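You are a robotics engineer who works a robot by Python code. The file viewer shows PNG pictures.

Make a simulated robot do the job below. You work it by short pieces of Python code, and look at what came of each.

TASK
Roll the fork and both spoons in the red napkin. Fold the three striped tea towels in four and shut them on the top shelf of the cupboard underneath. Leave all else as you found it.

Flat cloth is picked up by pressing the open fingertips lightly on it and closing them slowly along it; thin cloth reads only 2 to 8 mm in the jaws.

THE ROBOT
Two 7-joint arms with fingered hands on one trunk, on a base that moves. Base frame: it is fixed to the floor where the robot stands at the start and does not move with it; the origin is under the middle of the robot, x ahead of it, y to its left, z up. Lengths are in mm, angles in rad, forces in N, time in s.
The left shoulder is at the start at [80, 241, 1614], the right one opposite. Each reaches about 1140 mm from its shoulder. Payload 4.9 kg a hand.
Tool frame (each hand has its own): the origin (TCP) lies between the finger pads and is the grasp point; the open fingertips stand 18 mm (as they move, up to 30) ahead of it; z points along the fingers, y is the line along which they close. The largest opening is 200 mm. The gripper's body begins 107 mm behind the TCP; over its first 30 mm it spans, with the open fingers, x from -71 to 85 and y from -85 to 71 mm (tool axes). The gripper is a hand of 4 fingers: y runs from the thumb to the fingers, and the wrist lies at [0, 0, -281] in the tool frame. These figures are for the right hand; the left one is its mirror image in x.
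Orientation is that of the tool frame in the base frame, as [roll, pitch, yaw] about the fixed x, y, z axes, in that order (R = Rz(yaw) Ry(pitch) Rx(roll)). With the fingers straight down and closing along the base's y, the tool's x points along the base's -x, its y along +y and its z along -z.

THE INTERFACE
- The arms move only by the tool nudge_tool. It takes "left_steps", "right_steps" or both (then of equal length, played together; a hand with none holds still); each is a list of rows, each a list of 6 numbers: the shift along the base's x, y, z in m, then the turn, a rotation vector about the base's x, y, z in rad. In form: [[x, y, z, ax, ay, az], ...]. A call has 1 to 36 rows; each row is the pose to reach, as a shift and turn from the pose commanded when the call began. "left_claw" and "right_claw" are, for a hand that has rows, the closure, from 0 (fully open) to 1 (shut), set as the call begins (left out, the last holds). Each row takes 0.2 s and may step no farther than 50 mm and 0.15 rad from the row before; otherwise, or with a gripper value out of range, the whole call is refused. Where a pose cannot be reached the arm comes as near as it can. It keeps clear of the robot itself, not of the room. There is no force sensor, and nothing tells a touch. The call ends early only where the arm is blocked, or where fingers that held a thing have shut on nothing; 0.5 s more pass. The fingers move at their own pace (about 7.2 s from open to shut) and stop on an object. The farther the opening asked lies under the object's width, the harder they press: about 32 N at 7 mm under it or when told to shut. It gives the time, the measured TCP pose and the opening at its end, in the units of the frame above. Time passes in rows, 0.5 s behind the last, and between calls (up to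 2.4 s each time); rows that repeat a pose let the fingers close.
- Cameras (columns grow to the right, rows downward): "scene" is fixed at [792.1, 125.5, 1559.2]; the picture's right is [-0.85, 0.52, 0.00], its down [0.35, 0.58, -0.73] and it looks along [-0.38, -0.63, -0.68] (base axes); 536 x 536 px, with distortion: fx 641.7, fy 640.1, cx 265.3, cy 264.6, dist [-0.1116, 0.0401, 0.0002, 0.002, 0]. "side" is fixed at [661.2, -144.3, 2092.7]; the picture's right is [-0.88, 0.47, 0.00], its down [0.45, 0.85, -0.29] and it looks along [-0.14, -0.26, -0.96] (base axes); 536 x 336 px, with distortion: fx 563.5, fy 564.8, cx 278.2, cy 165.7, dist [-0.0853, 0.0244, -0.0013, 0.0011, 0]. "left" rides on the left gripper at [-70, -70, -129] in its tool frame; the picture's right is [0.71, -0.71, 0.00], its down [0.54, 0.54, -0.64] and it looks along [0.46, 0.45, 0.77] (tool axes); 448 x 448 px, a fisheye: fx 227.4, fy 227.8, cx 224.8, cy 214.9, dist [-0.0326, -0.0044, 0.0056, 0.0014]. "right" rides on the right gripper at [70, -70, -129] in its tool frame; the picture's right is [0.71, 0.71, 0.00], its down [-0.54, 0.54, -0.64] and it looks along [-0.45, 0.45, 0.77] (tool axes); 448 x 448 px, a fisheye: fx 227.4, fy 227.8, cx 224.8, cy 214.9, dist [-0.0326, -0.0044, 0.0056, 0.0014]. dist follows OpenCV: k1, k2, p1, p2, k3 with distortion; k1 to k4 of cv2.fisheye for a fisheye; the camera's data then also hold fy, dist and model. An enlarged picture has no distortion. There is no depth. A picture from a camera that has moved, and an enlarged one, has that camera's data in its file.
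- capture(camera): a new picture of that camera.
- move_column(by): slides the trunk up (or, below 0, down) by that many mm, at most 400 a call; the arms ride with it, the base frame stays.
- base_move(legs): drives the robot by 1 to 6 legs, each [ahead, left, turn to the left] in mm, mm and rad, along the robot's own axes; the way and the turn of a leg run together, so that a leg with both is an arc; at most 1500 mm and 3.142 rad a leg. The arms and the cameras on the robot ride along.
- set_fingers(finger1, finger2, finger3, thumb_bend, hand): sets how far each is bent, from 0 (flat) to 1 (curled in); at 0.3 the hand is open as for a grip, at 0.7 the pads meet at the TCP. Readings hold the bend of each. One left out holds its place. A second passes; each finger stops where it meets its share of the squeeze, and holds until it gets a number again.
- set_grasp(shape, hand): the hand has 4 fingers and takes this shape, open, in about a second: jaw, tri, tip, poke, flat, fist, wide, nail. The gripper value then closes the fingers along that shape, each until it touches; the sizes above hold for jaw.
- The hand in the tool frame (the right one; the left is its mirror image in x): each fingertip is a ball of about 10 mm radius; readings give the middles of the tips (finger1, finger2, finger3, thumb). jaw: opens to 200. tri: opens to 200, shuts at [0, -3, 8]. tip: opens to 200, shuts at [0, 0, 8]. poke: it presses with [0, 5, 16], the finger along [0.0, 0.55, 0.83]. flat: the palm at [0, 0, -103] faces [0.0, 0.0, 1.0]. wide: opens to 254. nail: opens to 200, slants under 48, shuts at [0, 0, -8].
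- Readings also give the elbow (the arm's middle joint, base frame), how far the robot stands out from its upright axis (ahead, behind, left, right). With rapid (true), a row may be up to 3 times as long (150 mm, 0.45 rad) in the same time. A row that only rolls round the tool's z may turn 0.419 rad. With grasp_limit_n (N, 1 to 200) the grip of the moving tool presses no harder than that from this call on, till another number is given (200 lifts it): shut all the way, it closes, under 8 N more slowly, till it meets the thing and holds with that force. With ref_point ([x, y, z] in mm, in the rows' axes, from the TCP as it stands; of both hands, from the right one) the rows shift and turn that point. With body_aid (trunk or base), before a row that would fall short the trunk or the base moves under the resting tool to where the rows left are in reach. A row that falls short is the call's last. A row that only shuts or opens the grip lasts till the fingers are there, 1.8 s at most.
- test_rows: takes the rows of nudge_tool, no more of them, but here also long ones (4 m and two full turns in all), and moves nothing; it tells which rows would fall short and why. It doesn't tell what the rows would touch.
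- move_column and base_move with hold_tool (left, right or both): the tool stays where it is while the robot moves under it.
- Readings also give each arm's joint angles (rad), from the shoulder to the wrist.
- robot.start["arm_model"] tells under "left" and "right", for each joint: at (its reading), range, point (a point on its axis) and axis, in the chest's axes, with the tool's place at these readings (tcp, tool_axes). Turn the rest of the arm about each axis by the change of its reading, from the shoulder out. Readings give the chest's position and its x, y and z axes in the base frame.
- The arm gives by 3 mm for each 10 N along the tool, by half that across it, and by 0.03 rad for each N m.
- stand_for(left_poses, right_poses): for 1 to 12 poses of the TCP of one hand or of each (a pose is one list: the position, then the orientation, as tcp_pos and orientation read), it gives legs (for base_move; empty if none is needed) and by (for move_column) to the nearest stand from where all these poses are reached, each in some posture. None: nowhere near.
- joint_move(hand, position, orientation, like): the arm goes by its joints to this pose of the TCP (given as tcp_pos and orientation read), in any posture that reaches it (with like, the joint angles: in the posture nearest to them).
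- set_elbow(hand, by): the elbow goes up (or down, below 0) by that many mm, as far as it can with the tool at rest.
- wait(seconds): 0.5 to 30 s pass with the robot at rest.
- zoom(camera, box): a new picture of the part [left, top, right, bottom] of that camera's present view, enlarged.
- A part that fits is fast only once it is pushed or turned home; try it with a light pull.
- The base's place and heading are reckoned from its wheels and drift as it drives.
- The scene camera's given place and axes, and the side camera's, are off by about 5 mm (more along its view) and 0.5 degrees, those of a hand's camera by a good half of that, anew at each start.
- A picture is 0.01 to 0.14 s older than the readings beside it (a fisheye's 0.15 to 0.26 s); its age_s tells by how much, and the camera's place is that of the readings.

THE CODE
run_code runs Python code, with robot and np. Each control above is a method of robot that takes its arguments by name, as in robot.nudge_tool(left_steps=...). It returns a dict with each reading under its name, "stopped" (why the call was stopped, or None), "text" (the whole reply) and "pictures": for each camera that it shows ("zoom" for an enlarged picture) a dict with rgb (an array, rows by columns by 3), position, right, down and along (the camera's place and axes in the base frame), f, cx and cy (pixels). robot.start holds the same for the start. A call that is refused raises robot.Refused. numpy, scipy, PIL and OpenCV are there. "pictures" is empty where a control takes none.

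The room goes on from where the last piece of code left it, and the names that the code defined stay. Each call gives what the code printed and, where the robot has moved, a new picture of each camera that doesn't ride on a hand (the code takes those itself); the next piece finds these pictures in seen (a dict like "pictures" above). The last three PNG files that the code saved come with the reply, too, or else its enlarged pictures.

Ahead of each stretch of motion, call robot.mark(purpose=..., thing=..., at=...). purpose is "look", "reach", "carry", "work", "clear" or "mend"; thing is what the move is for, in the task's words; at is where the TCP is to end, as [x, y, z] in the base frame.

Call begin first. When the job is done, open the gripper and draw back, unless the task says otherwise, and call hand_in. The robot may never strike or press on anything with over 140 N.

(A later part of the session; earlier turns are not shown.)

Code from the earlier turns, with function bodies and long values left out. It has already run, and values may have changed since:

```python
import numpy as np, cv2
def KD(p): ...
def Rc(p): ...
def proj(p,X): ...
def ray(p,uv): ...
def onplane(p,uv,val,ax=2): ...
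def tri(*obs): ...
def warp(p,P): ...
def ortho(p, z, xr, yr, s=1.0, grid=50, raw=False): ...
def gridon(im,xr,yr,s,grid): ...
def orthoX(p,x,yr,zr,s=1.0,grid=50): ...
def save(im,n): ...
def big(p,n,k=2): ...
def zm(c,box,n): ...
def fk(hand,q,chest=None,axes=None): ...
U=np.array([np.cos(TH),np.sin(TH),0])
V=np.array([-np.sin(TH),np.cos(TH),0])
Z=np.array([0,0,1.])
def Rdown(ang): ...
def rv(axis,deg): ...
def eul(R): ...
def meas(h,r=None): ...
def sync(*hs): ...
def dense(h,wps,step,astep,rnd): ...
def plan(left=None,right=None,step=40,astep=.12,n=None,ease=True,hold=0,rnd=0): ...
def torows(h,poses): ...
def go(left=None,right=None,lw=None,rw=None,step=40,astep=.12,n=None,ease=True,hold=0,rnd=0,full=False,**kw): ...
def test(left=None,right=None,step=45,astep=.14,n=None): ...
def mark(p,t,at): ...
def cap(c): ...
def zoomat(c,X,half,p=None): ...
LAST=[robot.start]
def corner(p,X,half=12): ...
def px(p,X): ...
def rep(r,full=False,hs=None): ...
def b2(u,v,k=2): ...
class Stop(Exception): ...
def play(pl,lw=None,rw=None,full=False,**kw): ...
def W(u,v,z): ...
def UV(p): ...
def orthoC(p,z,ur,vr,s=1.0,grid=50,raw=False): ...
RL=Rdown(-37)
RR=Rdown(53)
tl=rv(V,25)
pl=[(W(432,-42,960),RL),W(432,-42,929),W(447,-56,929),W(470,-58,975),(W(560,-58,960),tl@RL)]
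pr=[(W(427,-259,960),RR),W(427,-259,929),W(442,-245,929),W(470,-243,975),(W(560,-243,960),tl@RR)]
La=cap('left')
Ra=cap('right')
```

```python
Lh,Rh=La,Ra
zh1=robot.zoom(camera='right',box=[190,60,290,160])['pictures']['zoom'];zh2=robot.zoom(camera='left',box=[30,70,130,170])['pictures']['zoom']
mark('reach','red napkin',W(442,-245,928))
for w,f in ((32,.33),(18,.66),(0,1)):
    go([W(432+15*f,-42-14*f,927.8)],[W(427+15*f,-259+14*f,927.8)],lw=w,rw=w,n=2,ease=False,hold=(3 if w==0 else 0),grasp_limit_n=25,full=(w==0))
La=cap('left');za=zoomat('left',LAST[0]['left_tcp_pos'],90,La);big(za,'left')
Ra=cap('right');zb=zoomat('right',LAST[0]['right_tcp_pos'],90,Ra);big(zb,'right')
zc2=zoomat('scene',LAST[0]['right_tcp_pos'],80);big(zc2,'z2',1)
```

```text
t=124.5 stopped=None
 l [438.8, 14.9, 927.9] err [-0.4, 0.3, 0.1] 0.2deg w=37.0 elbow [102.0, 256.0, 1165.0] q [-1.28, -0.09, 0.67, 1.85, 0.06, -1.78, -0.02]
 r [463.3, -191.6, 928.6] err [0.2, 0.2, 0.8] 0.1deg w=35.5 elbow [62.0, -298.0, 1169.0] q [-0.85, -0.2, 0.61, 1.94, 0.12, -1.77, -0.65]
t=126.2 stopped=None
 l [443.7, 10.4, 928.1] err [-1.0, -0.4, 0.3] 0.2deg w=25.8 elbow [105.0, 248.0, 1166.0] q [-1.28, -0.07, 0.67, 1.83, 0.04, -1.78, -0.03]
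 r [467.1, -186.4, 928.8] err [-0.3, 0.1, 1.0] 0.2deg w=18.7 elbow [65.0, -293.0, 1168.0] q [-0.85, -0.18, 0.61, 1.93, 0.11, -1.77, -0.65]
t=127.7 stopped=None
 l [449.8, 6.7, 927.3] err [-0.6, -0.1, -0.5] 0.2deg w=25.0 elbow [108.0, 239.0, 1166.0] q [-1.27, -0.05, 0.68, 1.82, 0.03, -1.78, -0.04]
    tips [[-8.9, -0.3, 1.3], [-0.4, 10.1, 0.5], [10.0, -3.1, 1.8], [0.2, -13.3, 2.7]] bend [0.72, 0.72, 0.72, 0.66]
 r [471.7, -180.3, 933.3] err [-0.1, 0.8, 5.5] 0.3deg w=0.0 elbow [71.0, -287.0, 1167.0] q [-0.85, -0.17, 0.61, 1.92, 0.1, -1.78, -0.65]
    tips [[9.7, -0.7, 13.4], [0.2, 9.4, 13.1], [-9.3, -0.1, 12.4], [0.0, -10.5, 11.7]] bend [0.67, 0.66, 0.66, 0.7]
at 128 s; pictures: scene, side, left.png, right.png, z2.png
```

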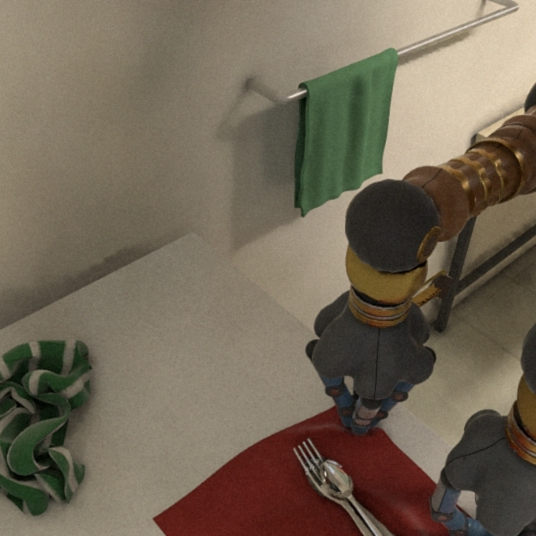

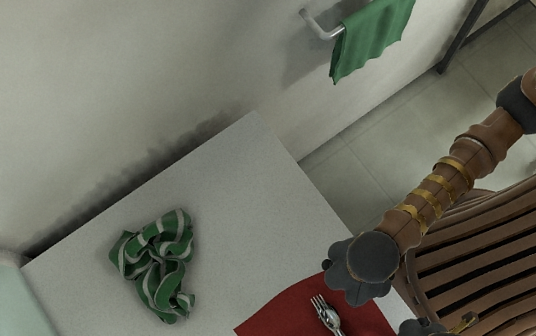

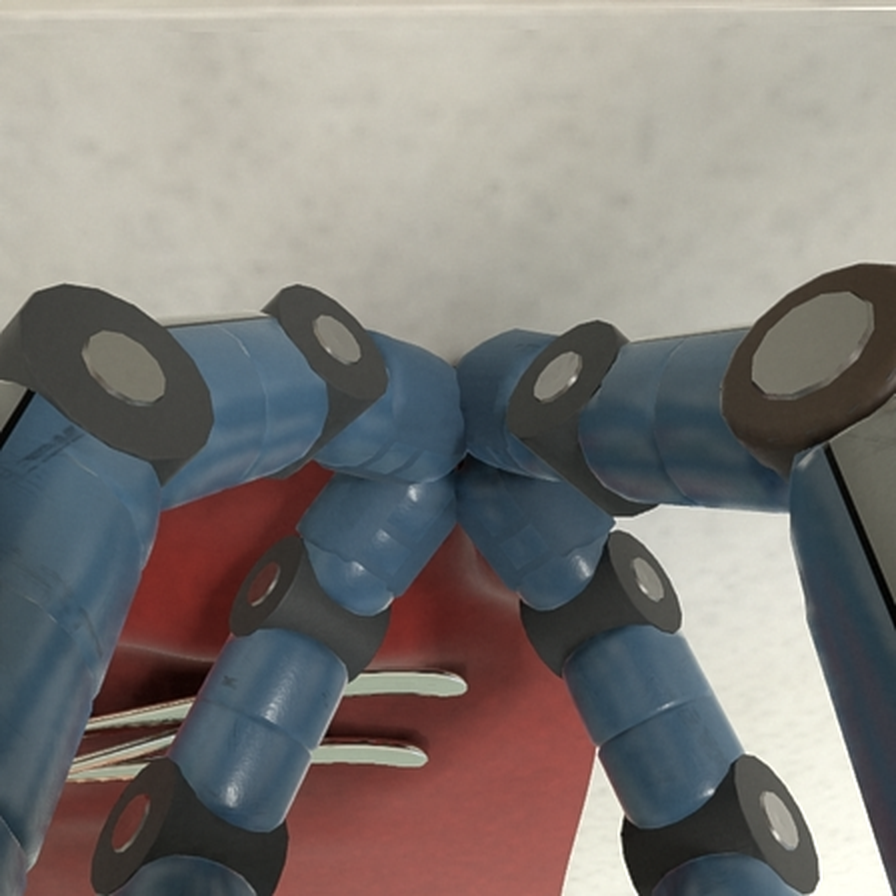

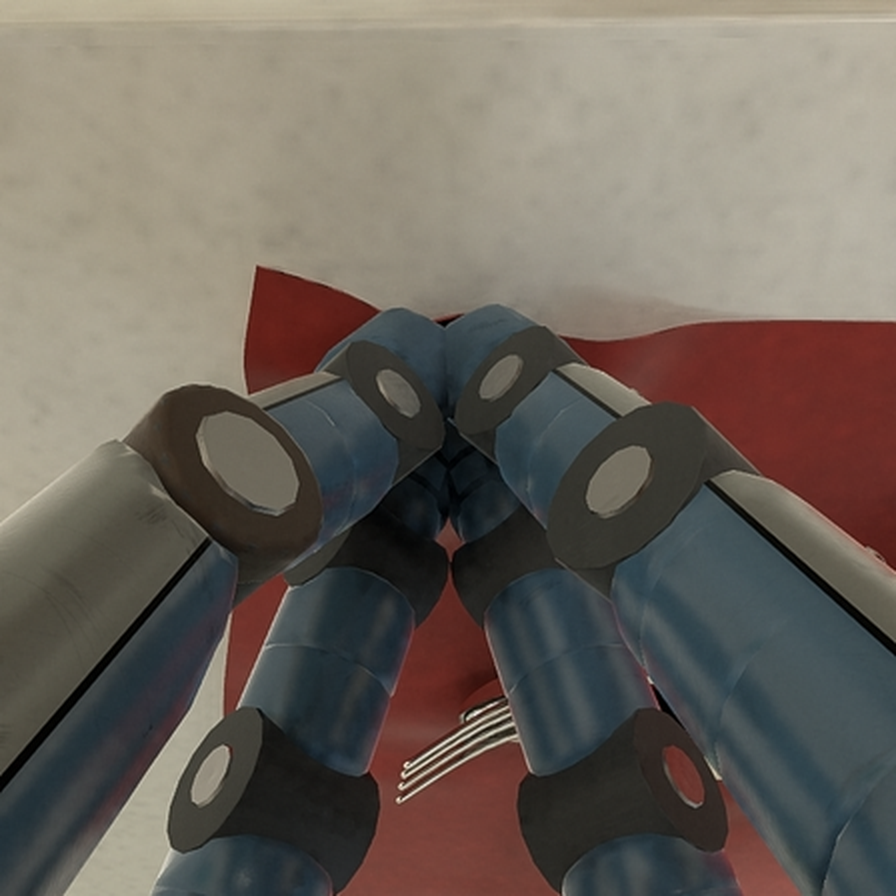

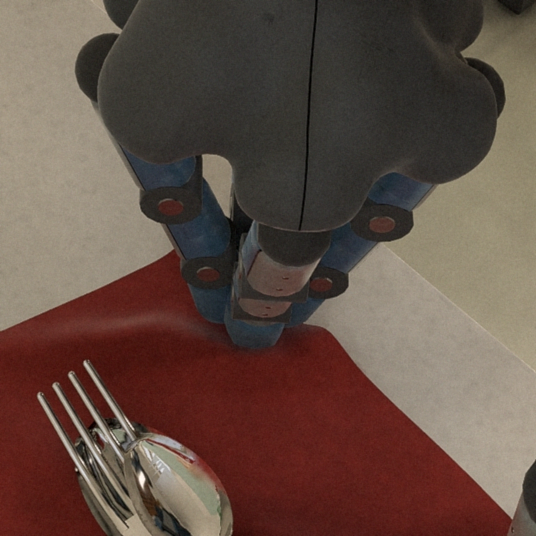

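```python
zb=zoomat('right',np.array(LAST[0]['left_tcp_pos'])-[0,0,10],35,Ra);big(zb,'right')
zb2=zoomat('left',np.array(LAST[0]['right_tcp_pos'])-[0,0,10],35,La);big(zb2,'left')
zc2=zoomat('scene',W(480,-150,915),110);big(zc2,'z2',2)
```

```text
at 128 s; pictures: right.png, left.png, z2.png
```

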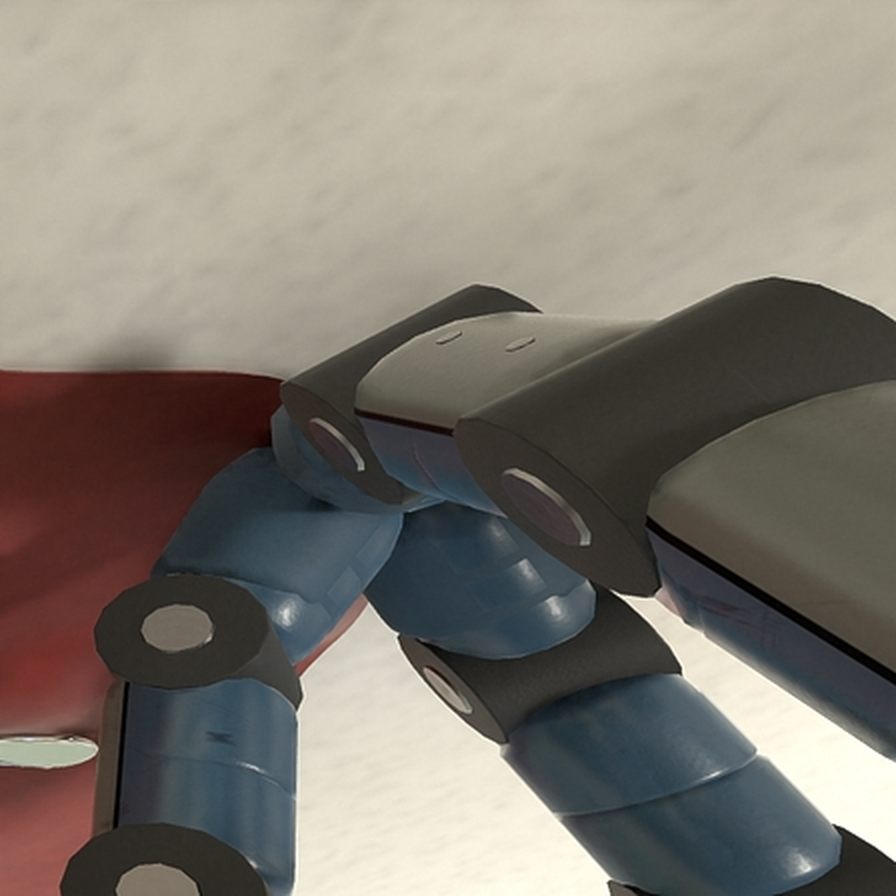

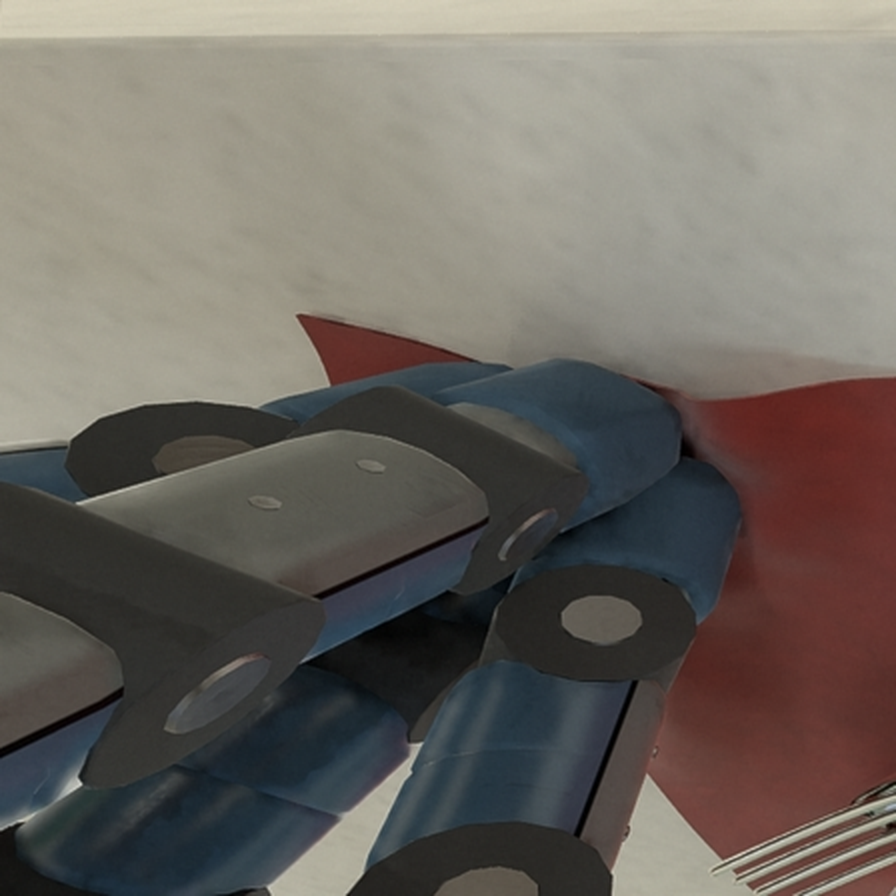

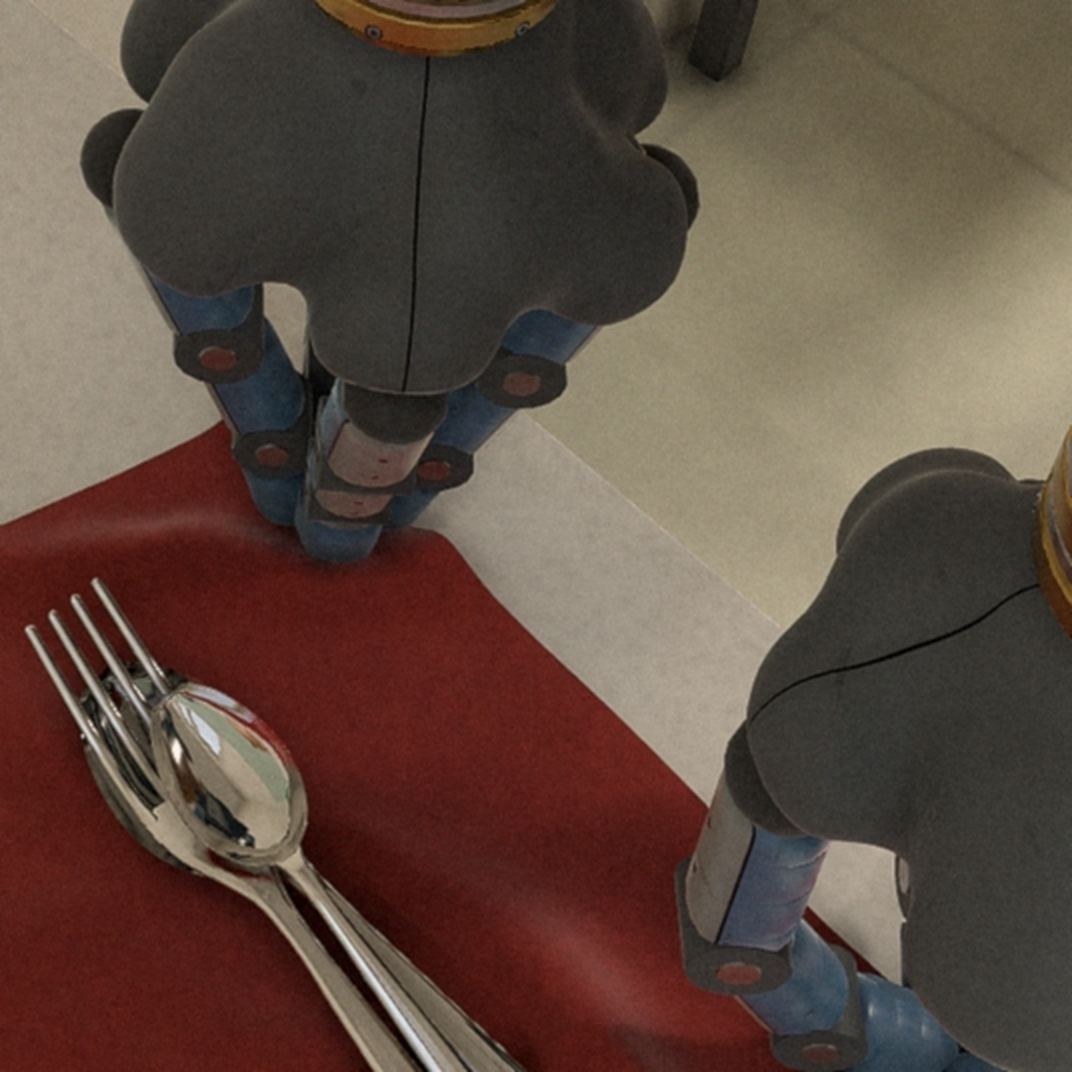

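```python
mark('mend','red napkin',W(442,-245,955))
go([W(449,-57,945)],[W(442,-247,945)],n=3,ease=False,full=True)
La=cap('left');za=zoomat('left',LAST[0]['left_tcp_pos'],90,La);big(za,'left')
Ra=cap('right');zb=zoomat('right',np.array(LAST[0]['left_tcp_pos'])-[0,0,10],40,Ra);big(zb,'right')
zc2=zoomat('scene',W(480,-150,915),110);big(zc2,'z2',2)
```

```text
t=129.6 stopped=None
 l [452.2, 5.8, 944.9] err [-0.4, -0.2, -0.1] 0.2deg w=25.0 elbow [109.0, 235.0, 1166.0] q [-1.27, -0.04, 0.68, 1.85, 0.02, -1.82, -0.05]
    tips [[-8.9, -0.3, 1.3], [-0.4, 10.1, 0.5], [10.0, -3.1, 1.8], [0.2, -13.3, 2.7]] bend [0.72, 0.72, 0.72, 0.66]
 r [472.1, -182.6, 945.6] err [0.0, 0.5, 0.6] 0.2deg w=0.0 elbow [71.0, -286.0, 1167.0] q [-0.84, -0.16, 0.61, 1.95, 0.1, -1.81, -0.66]
    tips [[11.8, 0.4, 11.0], [0.5, 11.9, 10.9], [-10.6, 1.2, 10.3], [0.6, -10.0, 10.1]] bend [0.68, 0.68, 0.68, 0.7]
at 130 s; pictures: scene, side, left.png, right.png, z2.png
```

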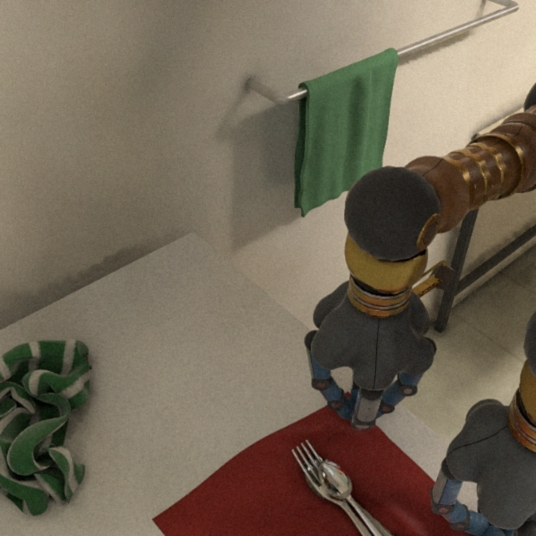

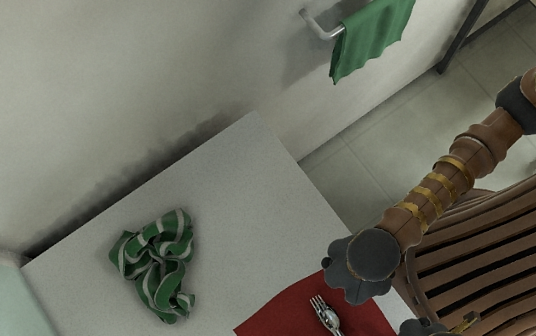

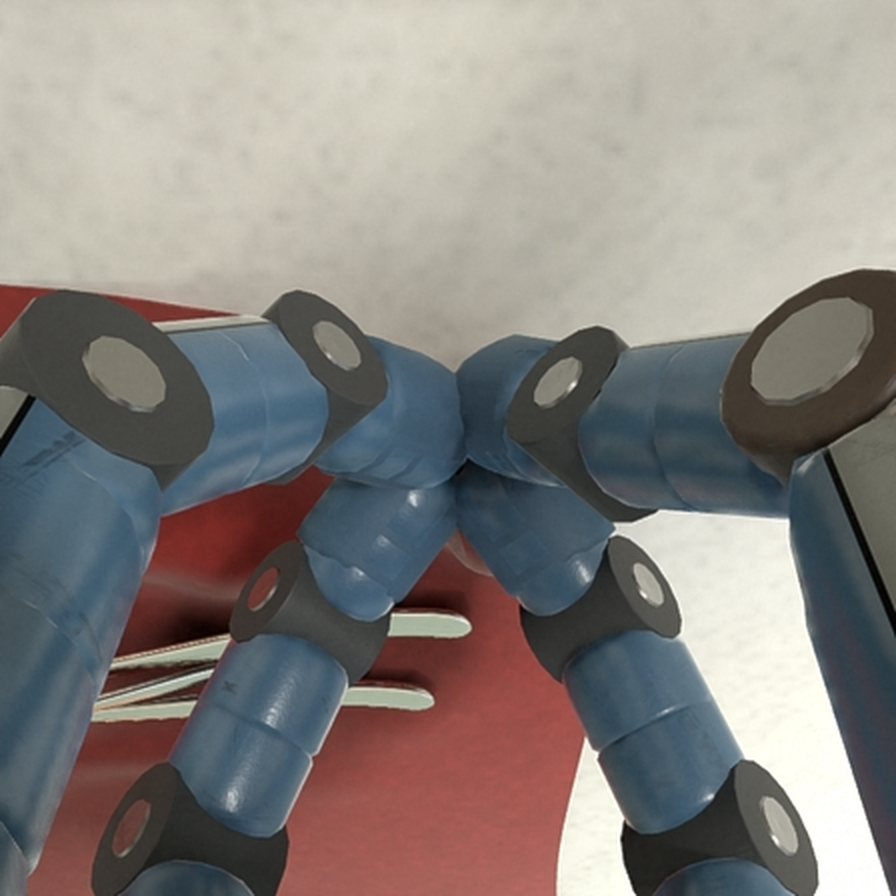

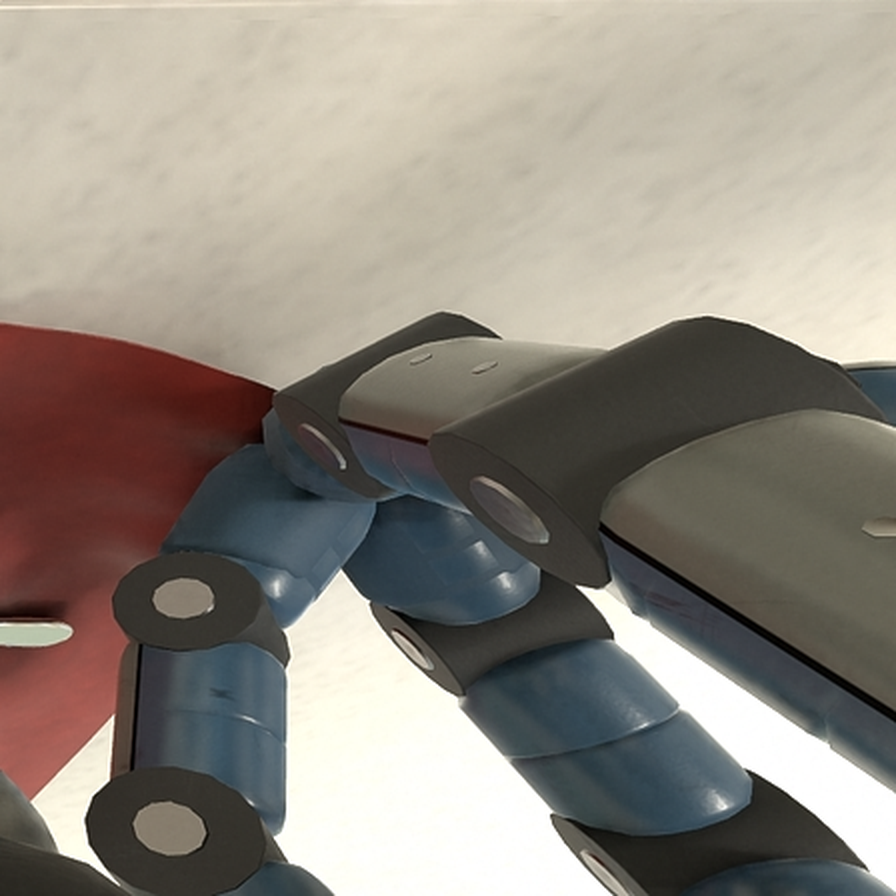

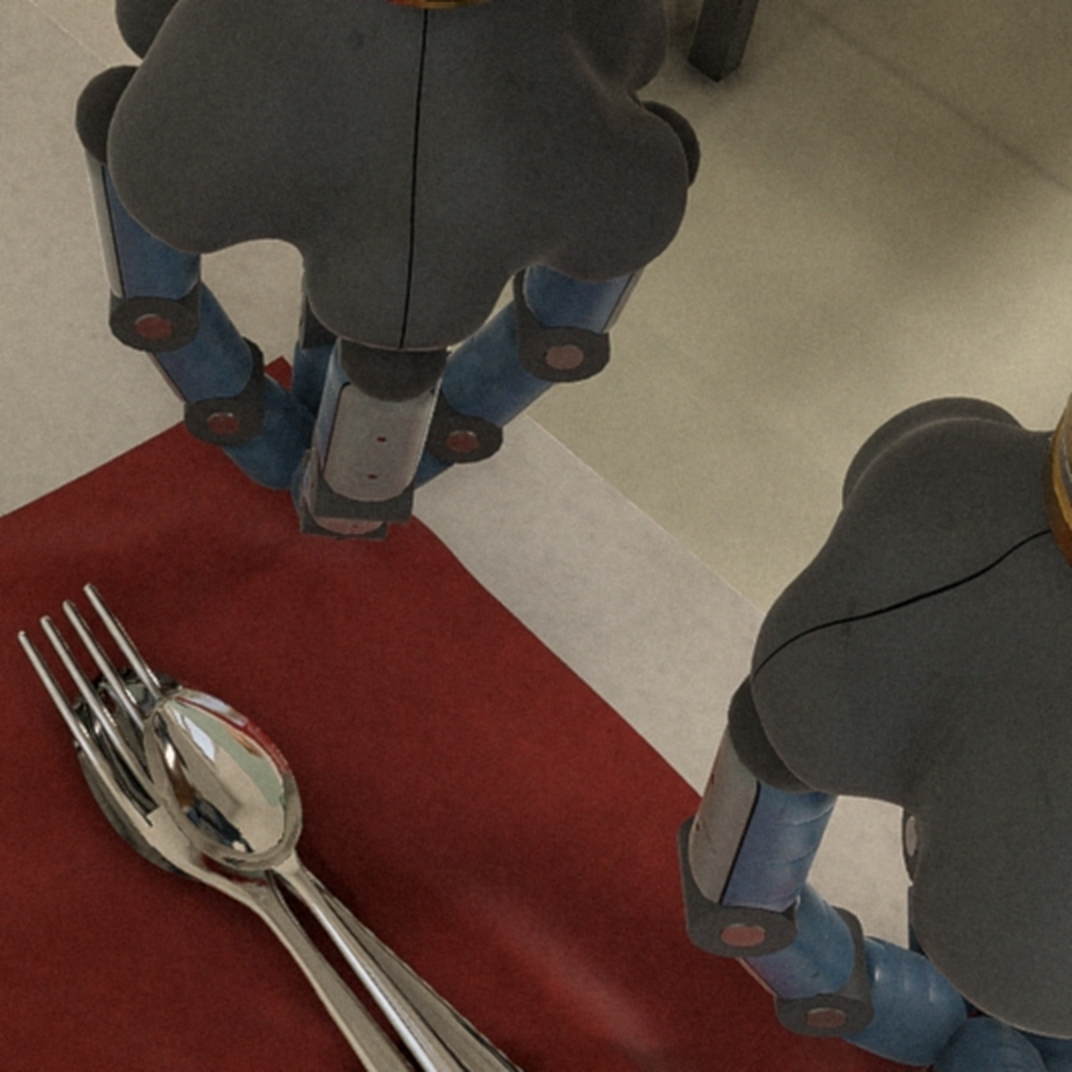

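```python
go(right=[W(420,-250,945)],rw=70,n=4,ease=False)
Ra=cap('right');zb=zoomat('right',W(440,-250,913),90,Ra)
save(orthoC(zb,913,(380,520),(-330,-170),5,20),'o1');big(zb,'right')
```

```text
t=131.6 stopped=None
 r [450.5, -189.0, 945.4] err [-0.2, 0.1, 0.4] 0.3deg w=71.4 elbow [53.0, -305.0, 1170.0] q [-0.84, -0.22, 0.58, 2.0, 0.13, -1.8, -0.62]
at 132 s; pictures: scene, side, o1.png, right.png
```

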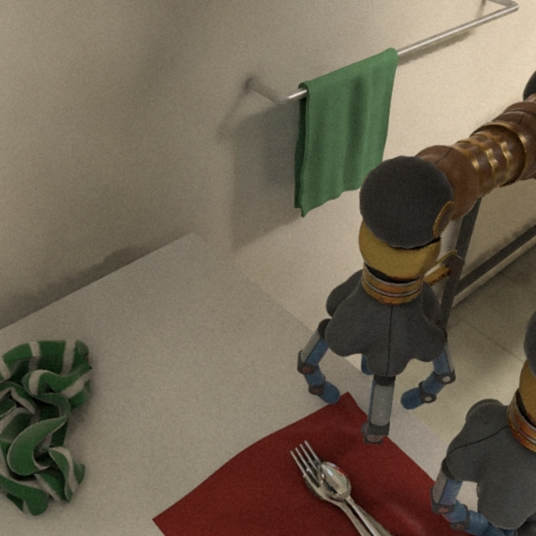

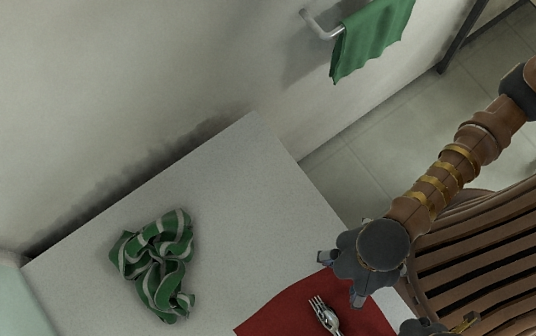

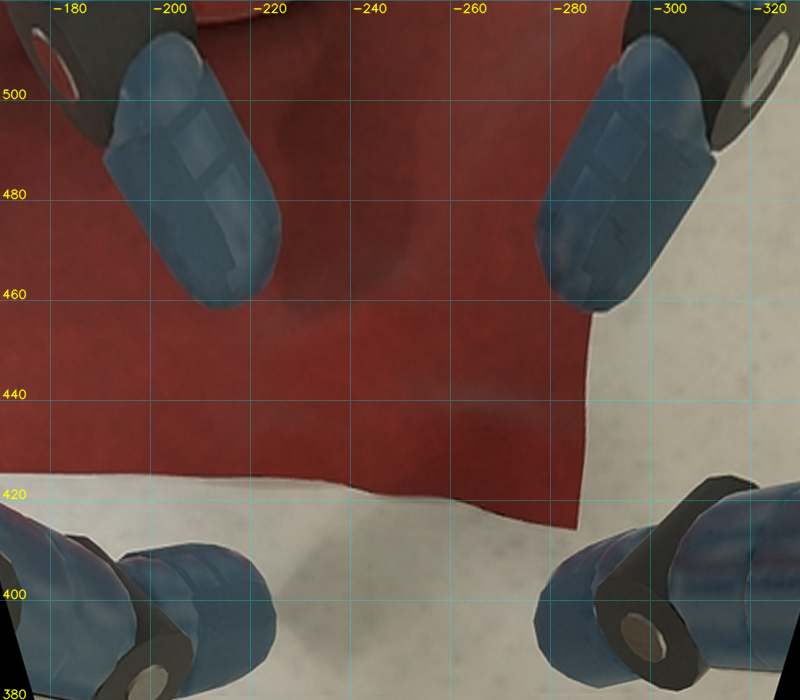

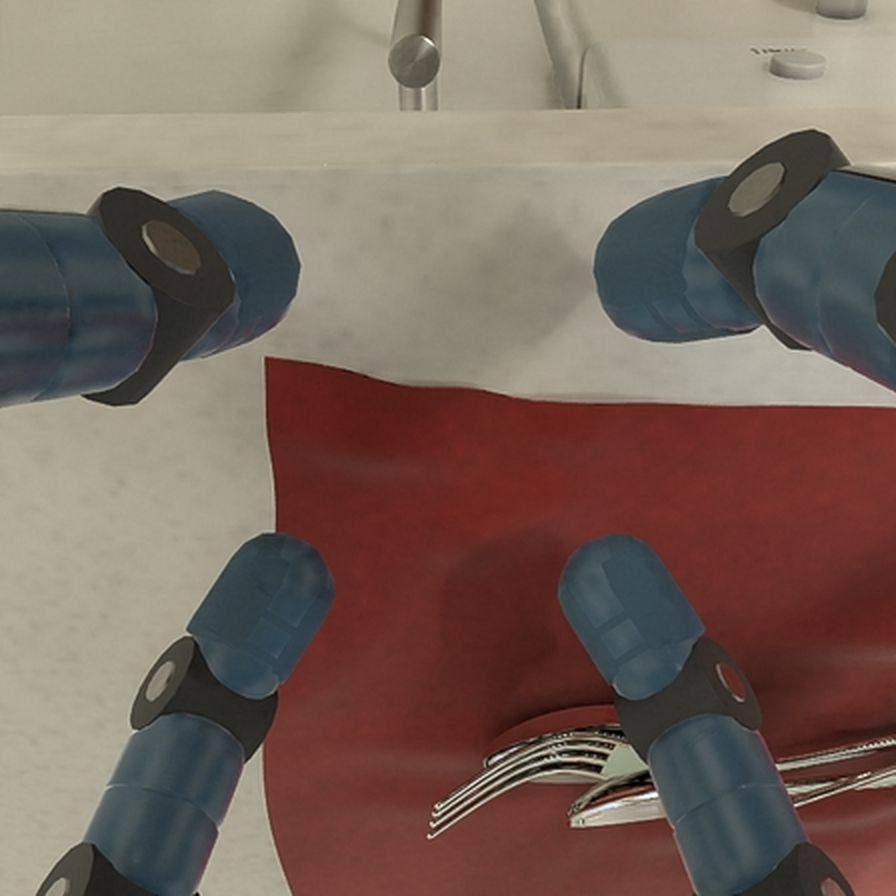

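```python
go(right=[W(414,-251,928.2)],step=8,full=True)
for w,f in ((50,.3),(30,.6),(16,.85),(0,1)):
    go(right=[W(414+24*f,-251+17*f,928.2)],rw=w,n=2,ease=False,hold=(2 if w==0 else 0),grasp_limit_n=25,full=True)
    if w==30:
        Ra=cap('right');zb=zoomat('right',LAST[0]['right_tcp_pos'],90,Ra);big(zb,'mid')
Ra=cap('right');zb=zoomat('right',LAST[0]['right_tcp_pos'],90,Ra);big(zb,'right')
zc2=zoomat('scene',LAST[0]['right_tcp_pos'],80);big(zc2,'z2',1)
```

```text
t=132.9 stopped=None
 r [445.1, -191.1, 929.3] err [0.2, -0.2, 1.1] 0.3deg w=70.6 elbow [47.0, -311.0, 1172.0] q [-0.84, -0.24, 0.57, 1.98, 0.13, -1.76, -0.61]
    tips [[44.9, 0.6, 7.5], [-0.9, 45.6, 8.6], [-45.4, 0.0, 8.2], [0.3, -45.8, 8.1]] bend [0.56, 0.56, 0.56, 0.56]
t=133.7 stopped=None
 r [451.2, -185.0, 928.3] err [-0.1, -0.1, 0.1] 0.2deg w=52.5 elbow [53.0, -305.0, 1170.0] q [-0.84, -0.22, 0.57, 1.96, 0.12, -1.76, -0.62]
    tips [[16.0, 0.4, -2.6], [-0.1, 16.2, -2.9], [-15.7, -0.4, -2.9], [-0.6, -22.2, -0.7]] bend [0.72, 0.72, 0.72, 0.61]
t=134.6 stopped=None
 r [457.5, -178.3, 928.8] err [-0.2, 0.5, 0.6] 0.2deg w=33.4 elbow [59.0, -298.0, 1169.0] q [-0.84, -0.2, 0.57, 1.94, 0.11, -1.77, -0.62]
    tips [[24.7, 0.3, 6.9], [0.3, 25.0, 8.0], [-25.6, -0.2, 8.4], [0.1, -24.8, 8.3]] bend [0.64, 0.64, 0.64, 0.63]
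t=135.6 stopped=None
 r [463.0, -173.4, 928.1] err [-0.1, 0.4, -0.1] 0.2deg w=19.3 elbow [64.0, -292.0, 1168.0] q [-0.84, -0.19, 0.57, 1.93, 0.1, -1.77, -0.62]
    tips [[10.8, -0.9, 3.4], [0.0, 10.6, 4.0], [-11.3, -0.9, 3.7], [0.1, -13.3, 4.1]] bend [0.71, 0.71, 0.71, 0.66]
t=136.6 stopped=None
 r [466.0, -170.7, 928.6] err [-0.3, 0.1, 0.4] 0.2deg w=17.8 elbow [67.0, -289.0, 1167.0] q [-0.84, -0.18, 0.57, 1.92, 0.1, -1.77, -0.62]
    tips [[8.7, -1.6, 3.7], [-0.3, 8.9, 2.7], [-8.9, -1.6, 2.7], [0.3, -10.9, 3.6]] bend [0.72, 0.72, 0.72, 0.67]
at 137 s; pictures: scene, side, mid.png, right.png, z2.png
```

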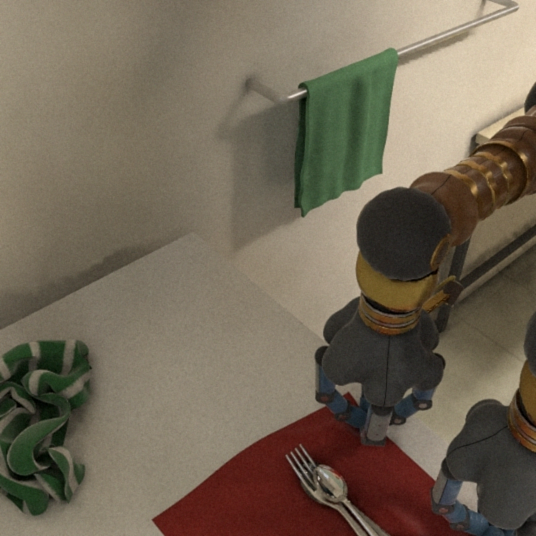

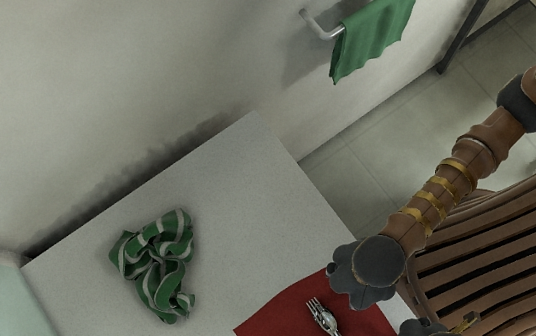

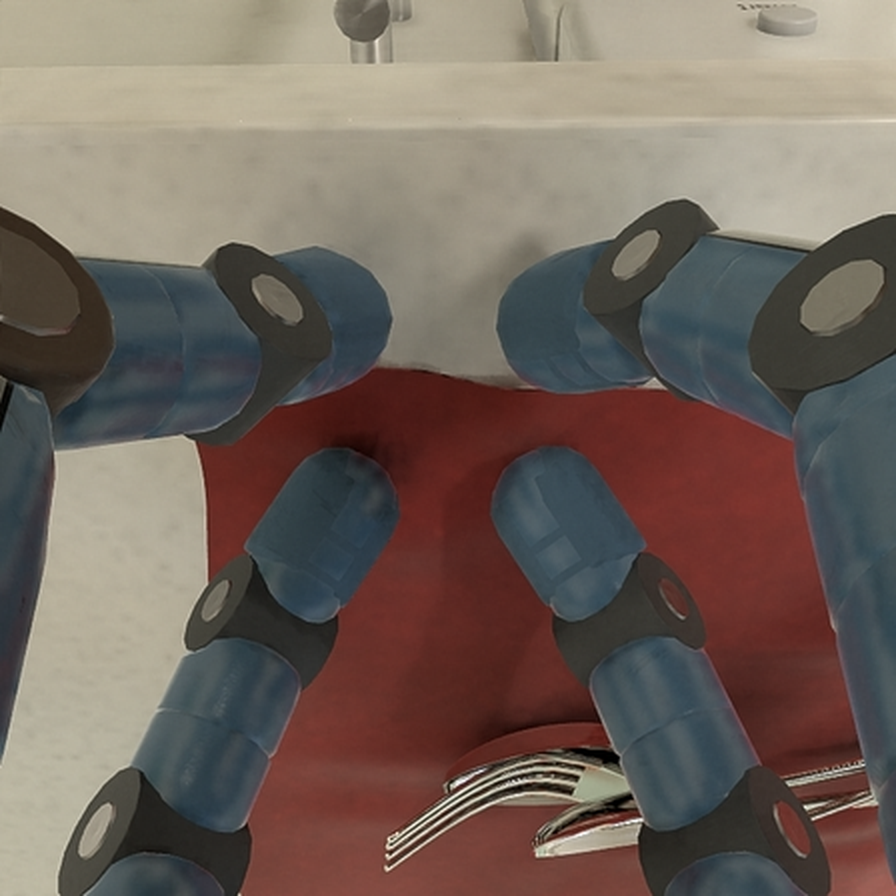

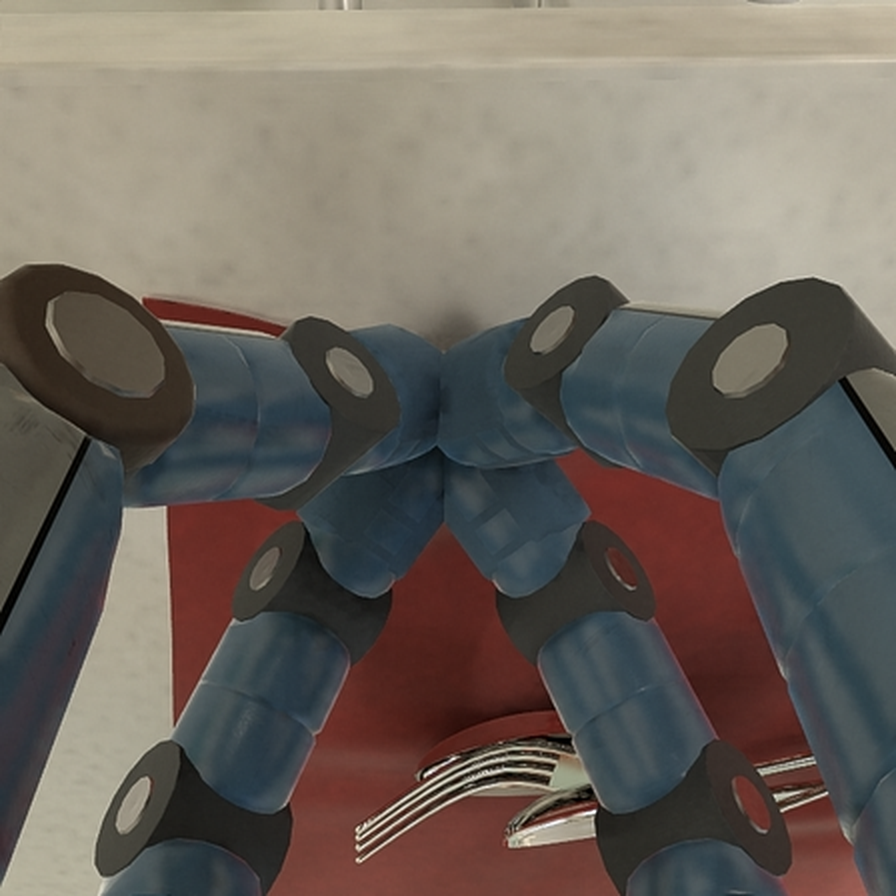

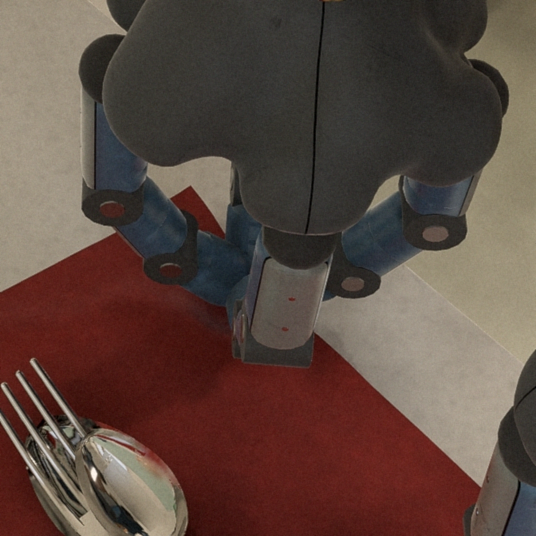

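```python
mark('work','red napkin',W(470,-55,975))
go([W(468,-53,972)],[W(425,-250,955)],rw=70,n=4,ease=False,full=True)
La=cap('left');za=zoomat('left',LAST[0]['left_tcp_pos'],110,La);big(za,'left')
Ra=cap('right');big(Ra,'right')
zc2=zoomat('scene',W(480,-150,915),110);big(zc2,'z2',2)
```

```text
t=137.8 stopped=None
 l [470.5, 12.8, 972.0] err [-0.3, 0.2, 0.0] 0.1deg w=25.0 elbow [117.0, 216.0, 1167.0] q [-1.23, 0.01, 0.7, 1.88, -0.01, -1.88, -0.12]
    tips [[-8.9, -0.3, 1.3], [-0.4, 10.1, 0.5], [10.0, -3.1, 1.8], [0.2, -13.3, 2.7]] bend [0.72, 0.72, 0.72, 0.66]
 r [455.6, -188.1, 955.3] err [-0.1, 0.3, 0.3] 0.2deg w=68.9 elbow [59.0, -302.0, 1169.0] q [-0.87, -0.21, 0.61, 2.01, 0.13, -1.83, -0.63]
    tips [[43.6, -0.4, 8.1], [-0.3, 45.1, 7.7], [-44.4, -0.2, 8.2], [-0.6, -45.5, 8.0]] bend [0.56, 0.56, 0.56, 0.56]
at 138 s; pictures: scene, side, left.png, right.png, z2.png
```

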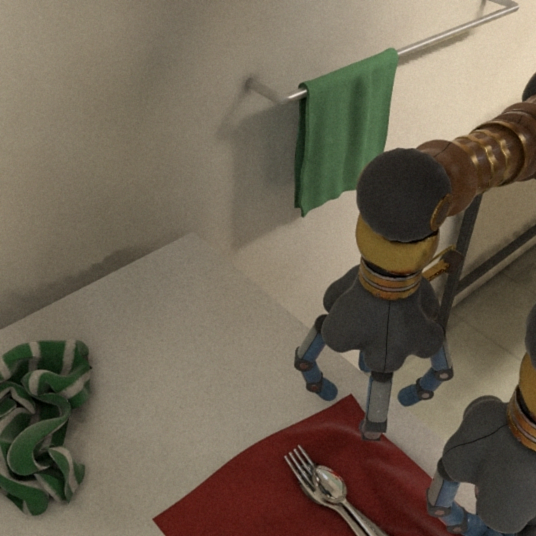

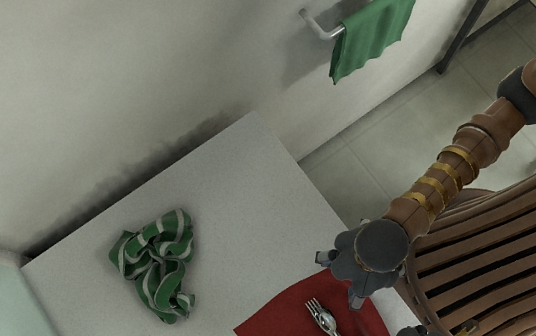

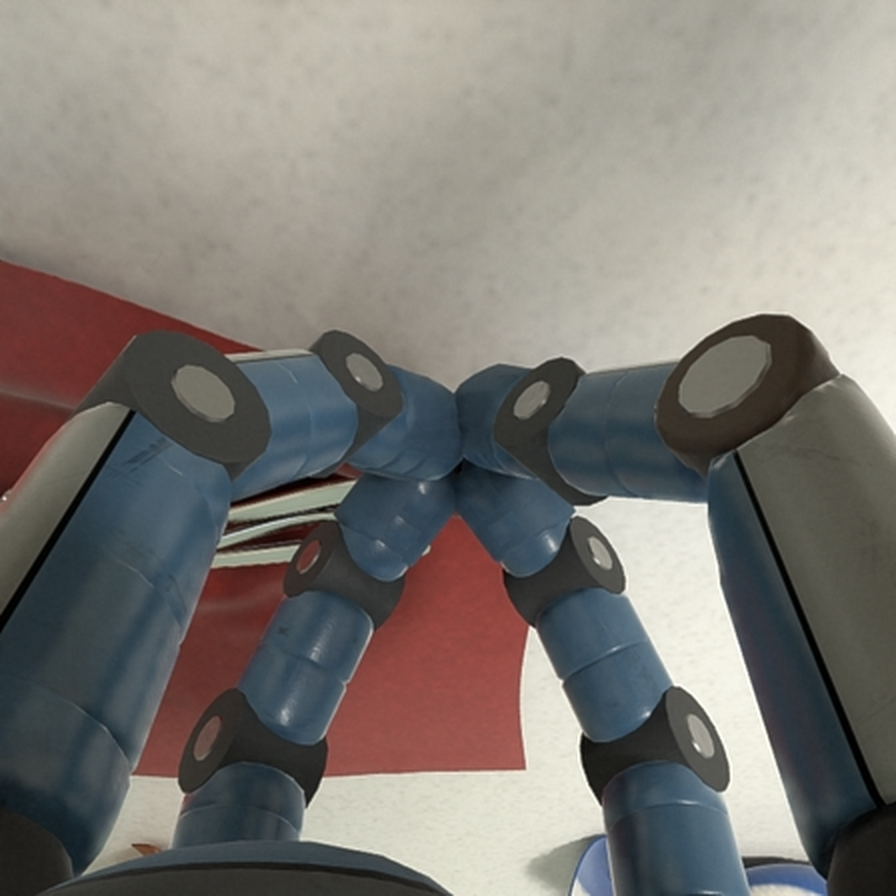

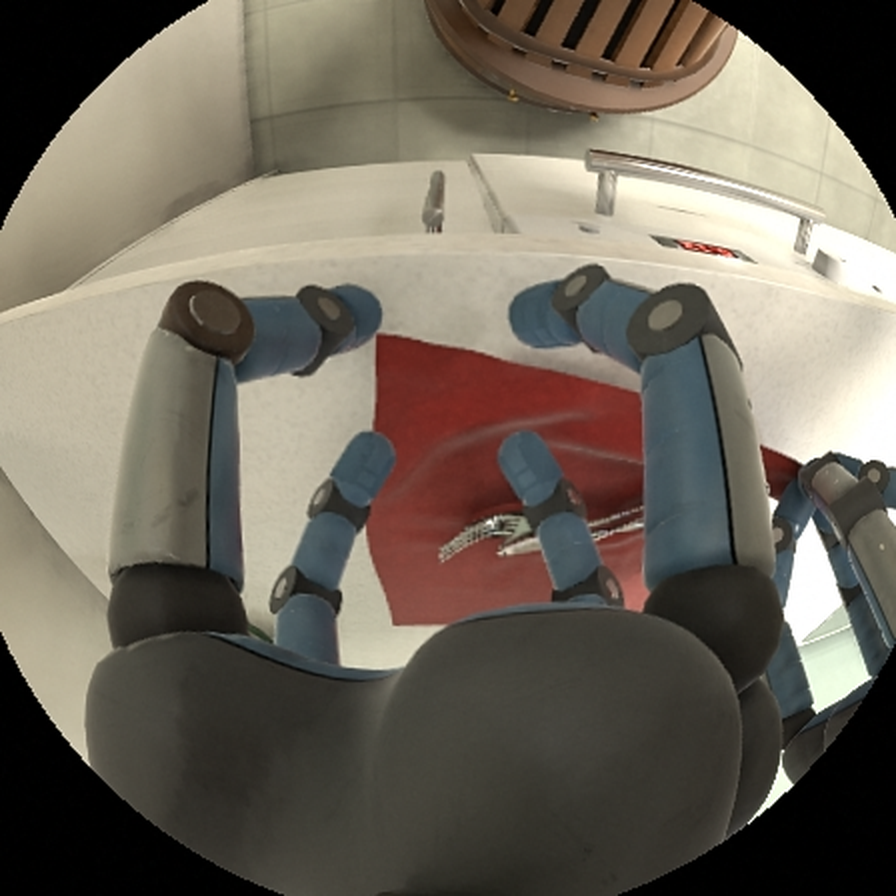

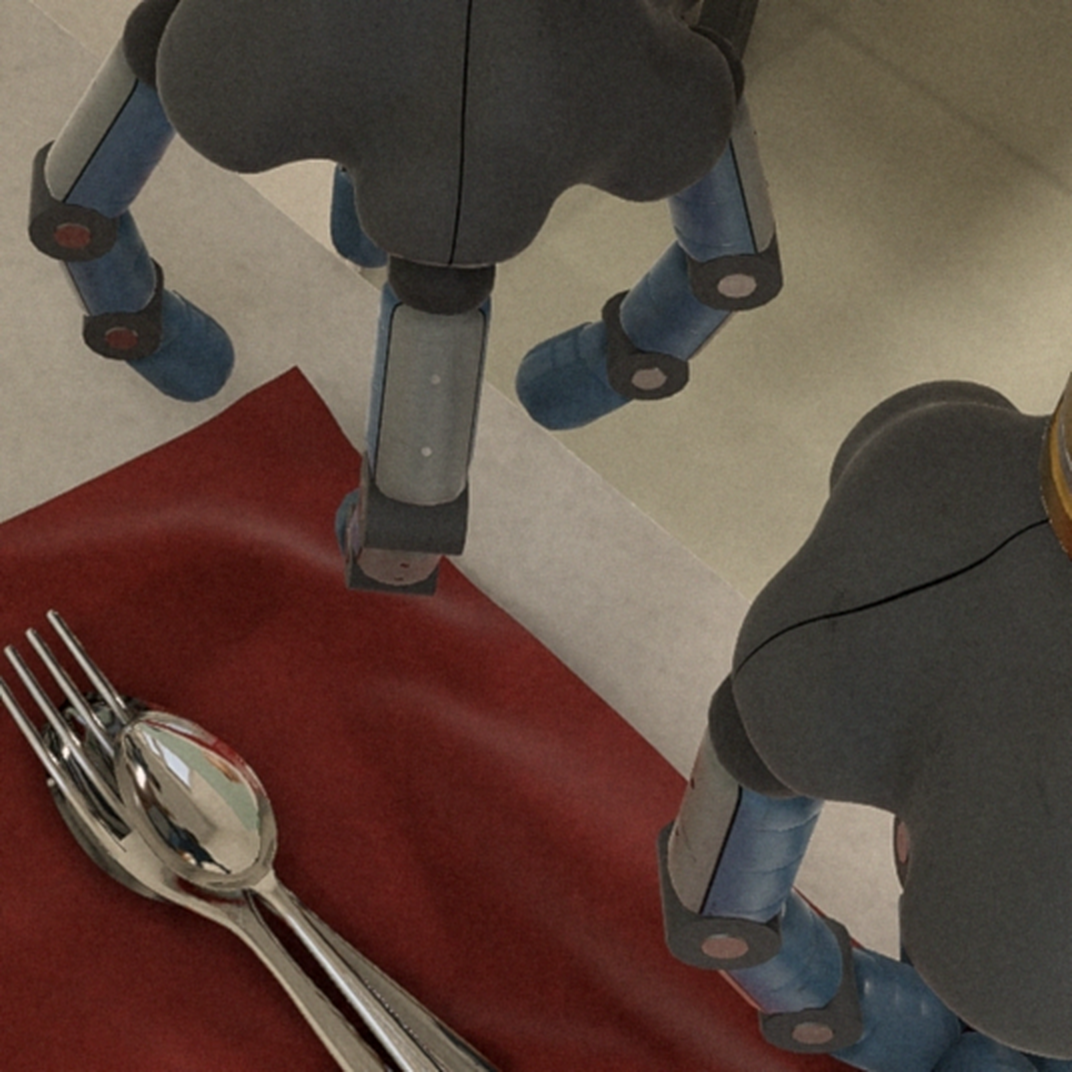

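```python
print(UV(onplane(Ra,[b2(377,334),b2(376,400),b2(470,352)],913)))
mark('mend','red napkin',W(442,-240,928))
go(right=[W(419,-263,940),W(419,-264,928.2)],step=8,full=True)
go(right=[W(443,-241,928.2)],rw=0,n=12,ease=False,hold=3,grasp_limit_n=4,full=True)
Ra=cap('right');zb=zoomat('right',LAST[0]['right_tcp_pos'],90,Ra);big(zb,'right')
zc2=zoomat('scene',LAST[0]['right_tcp_pos'],80);big(zc2,'z2',1)
```

```text
[[ 415.8 -280.5  913. ]
 [ 450.7 -284.3  913. ]
 [ 425.2 -240.8  913. ]]
t=139.2 stopped=None
 r [451.5, -203.0, 929.2] err [-0.2, 0.1, 1.0] 0.3deg w=69.1 elbow [50.0, -311.0, 1171.0] q [-0.85, -0.24, 0.61, 1.96, 0.14, -1.76, -0.64]
    tips [[43.6, -0.4, 8.1], [-0.3, 45.1, 7.7], [-44.4, -0.2, 8.2], [-0.3, -44.0, 7.2]] bend [0.56, 0.56, 0.56, 0.56]
t=142.4 stopped=None
 r [471.8, -177.6, 932.7] err [-0.4, -0.6, 4.5] 0.2deg w=0.0 elbow [73.0, -286.0, 1167.0] q [-0.86, -0.16, 0.61, 1.92, 0.1, -1.78, -0.65]
    tips [[8.6, -2.7, 11.4], [0.8, 13.0, 10.4], [-13.2, 0.6, 9.9], [0.8, -12.8, 10.2]] bend [0.67, 0.68, 0.68, 0.7]
at 142 s; pictures: scene, side, right.png, z2.png
```

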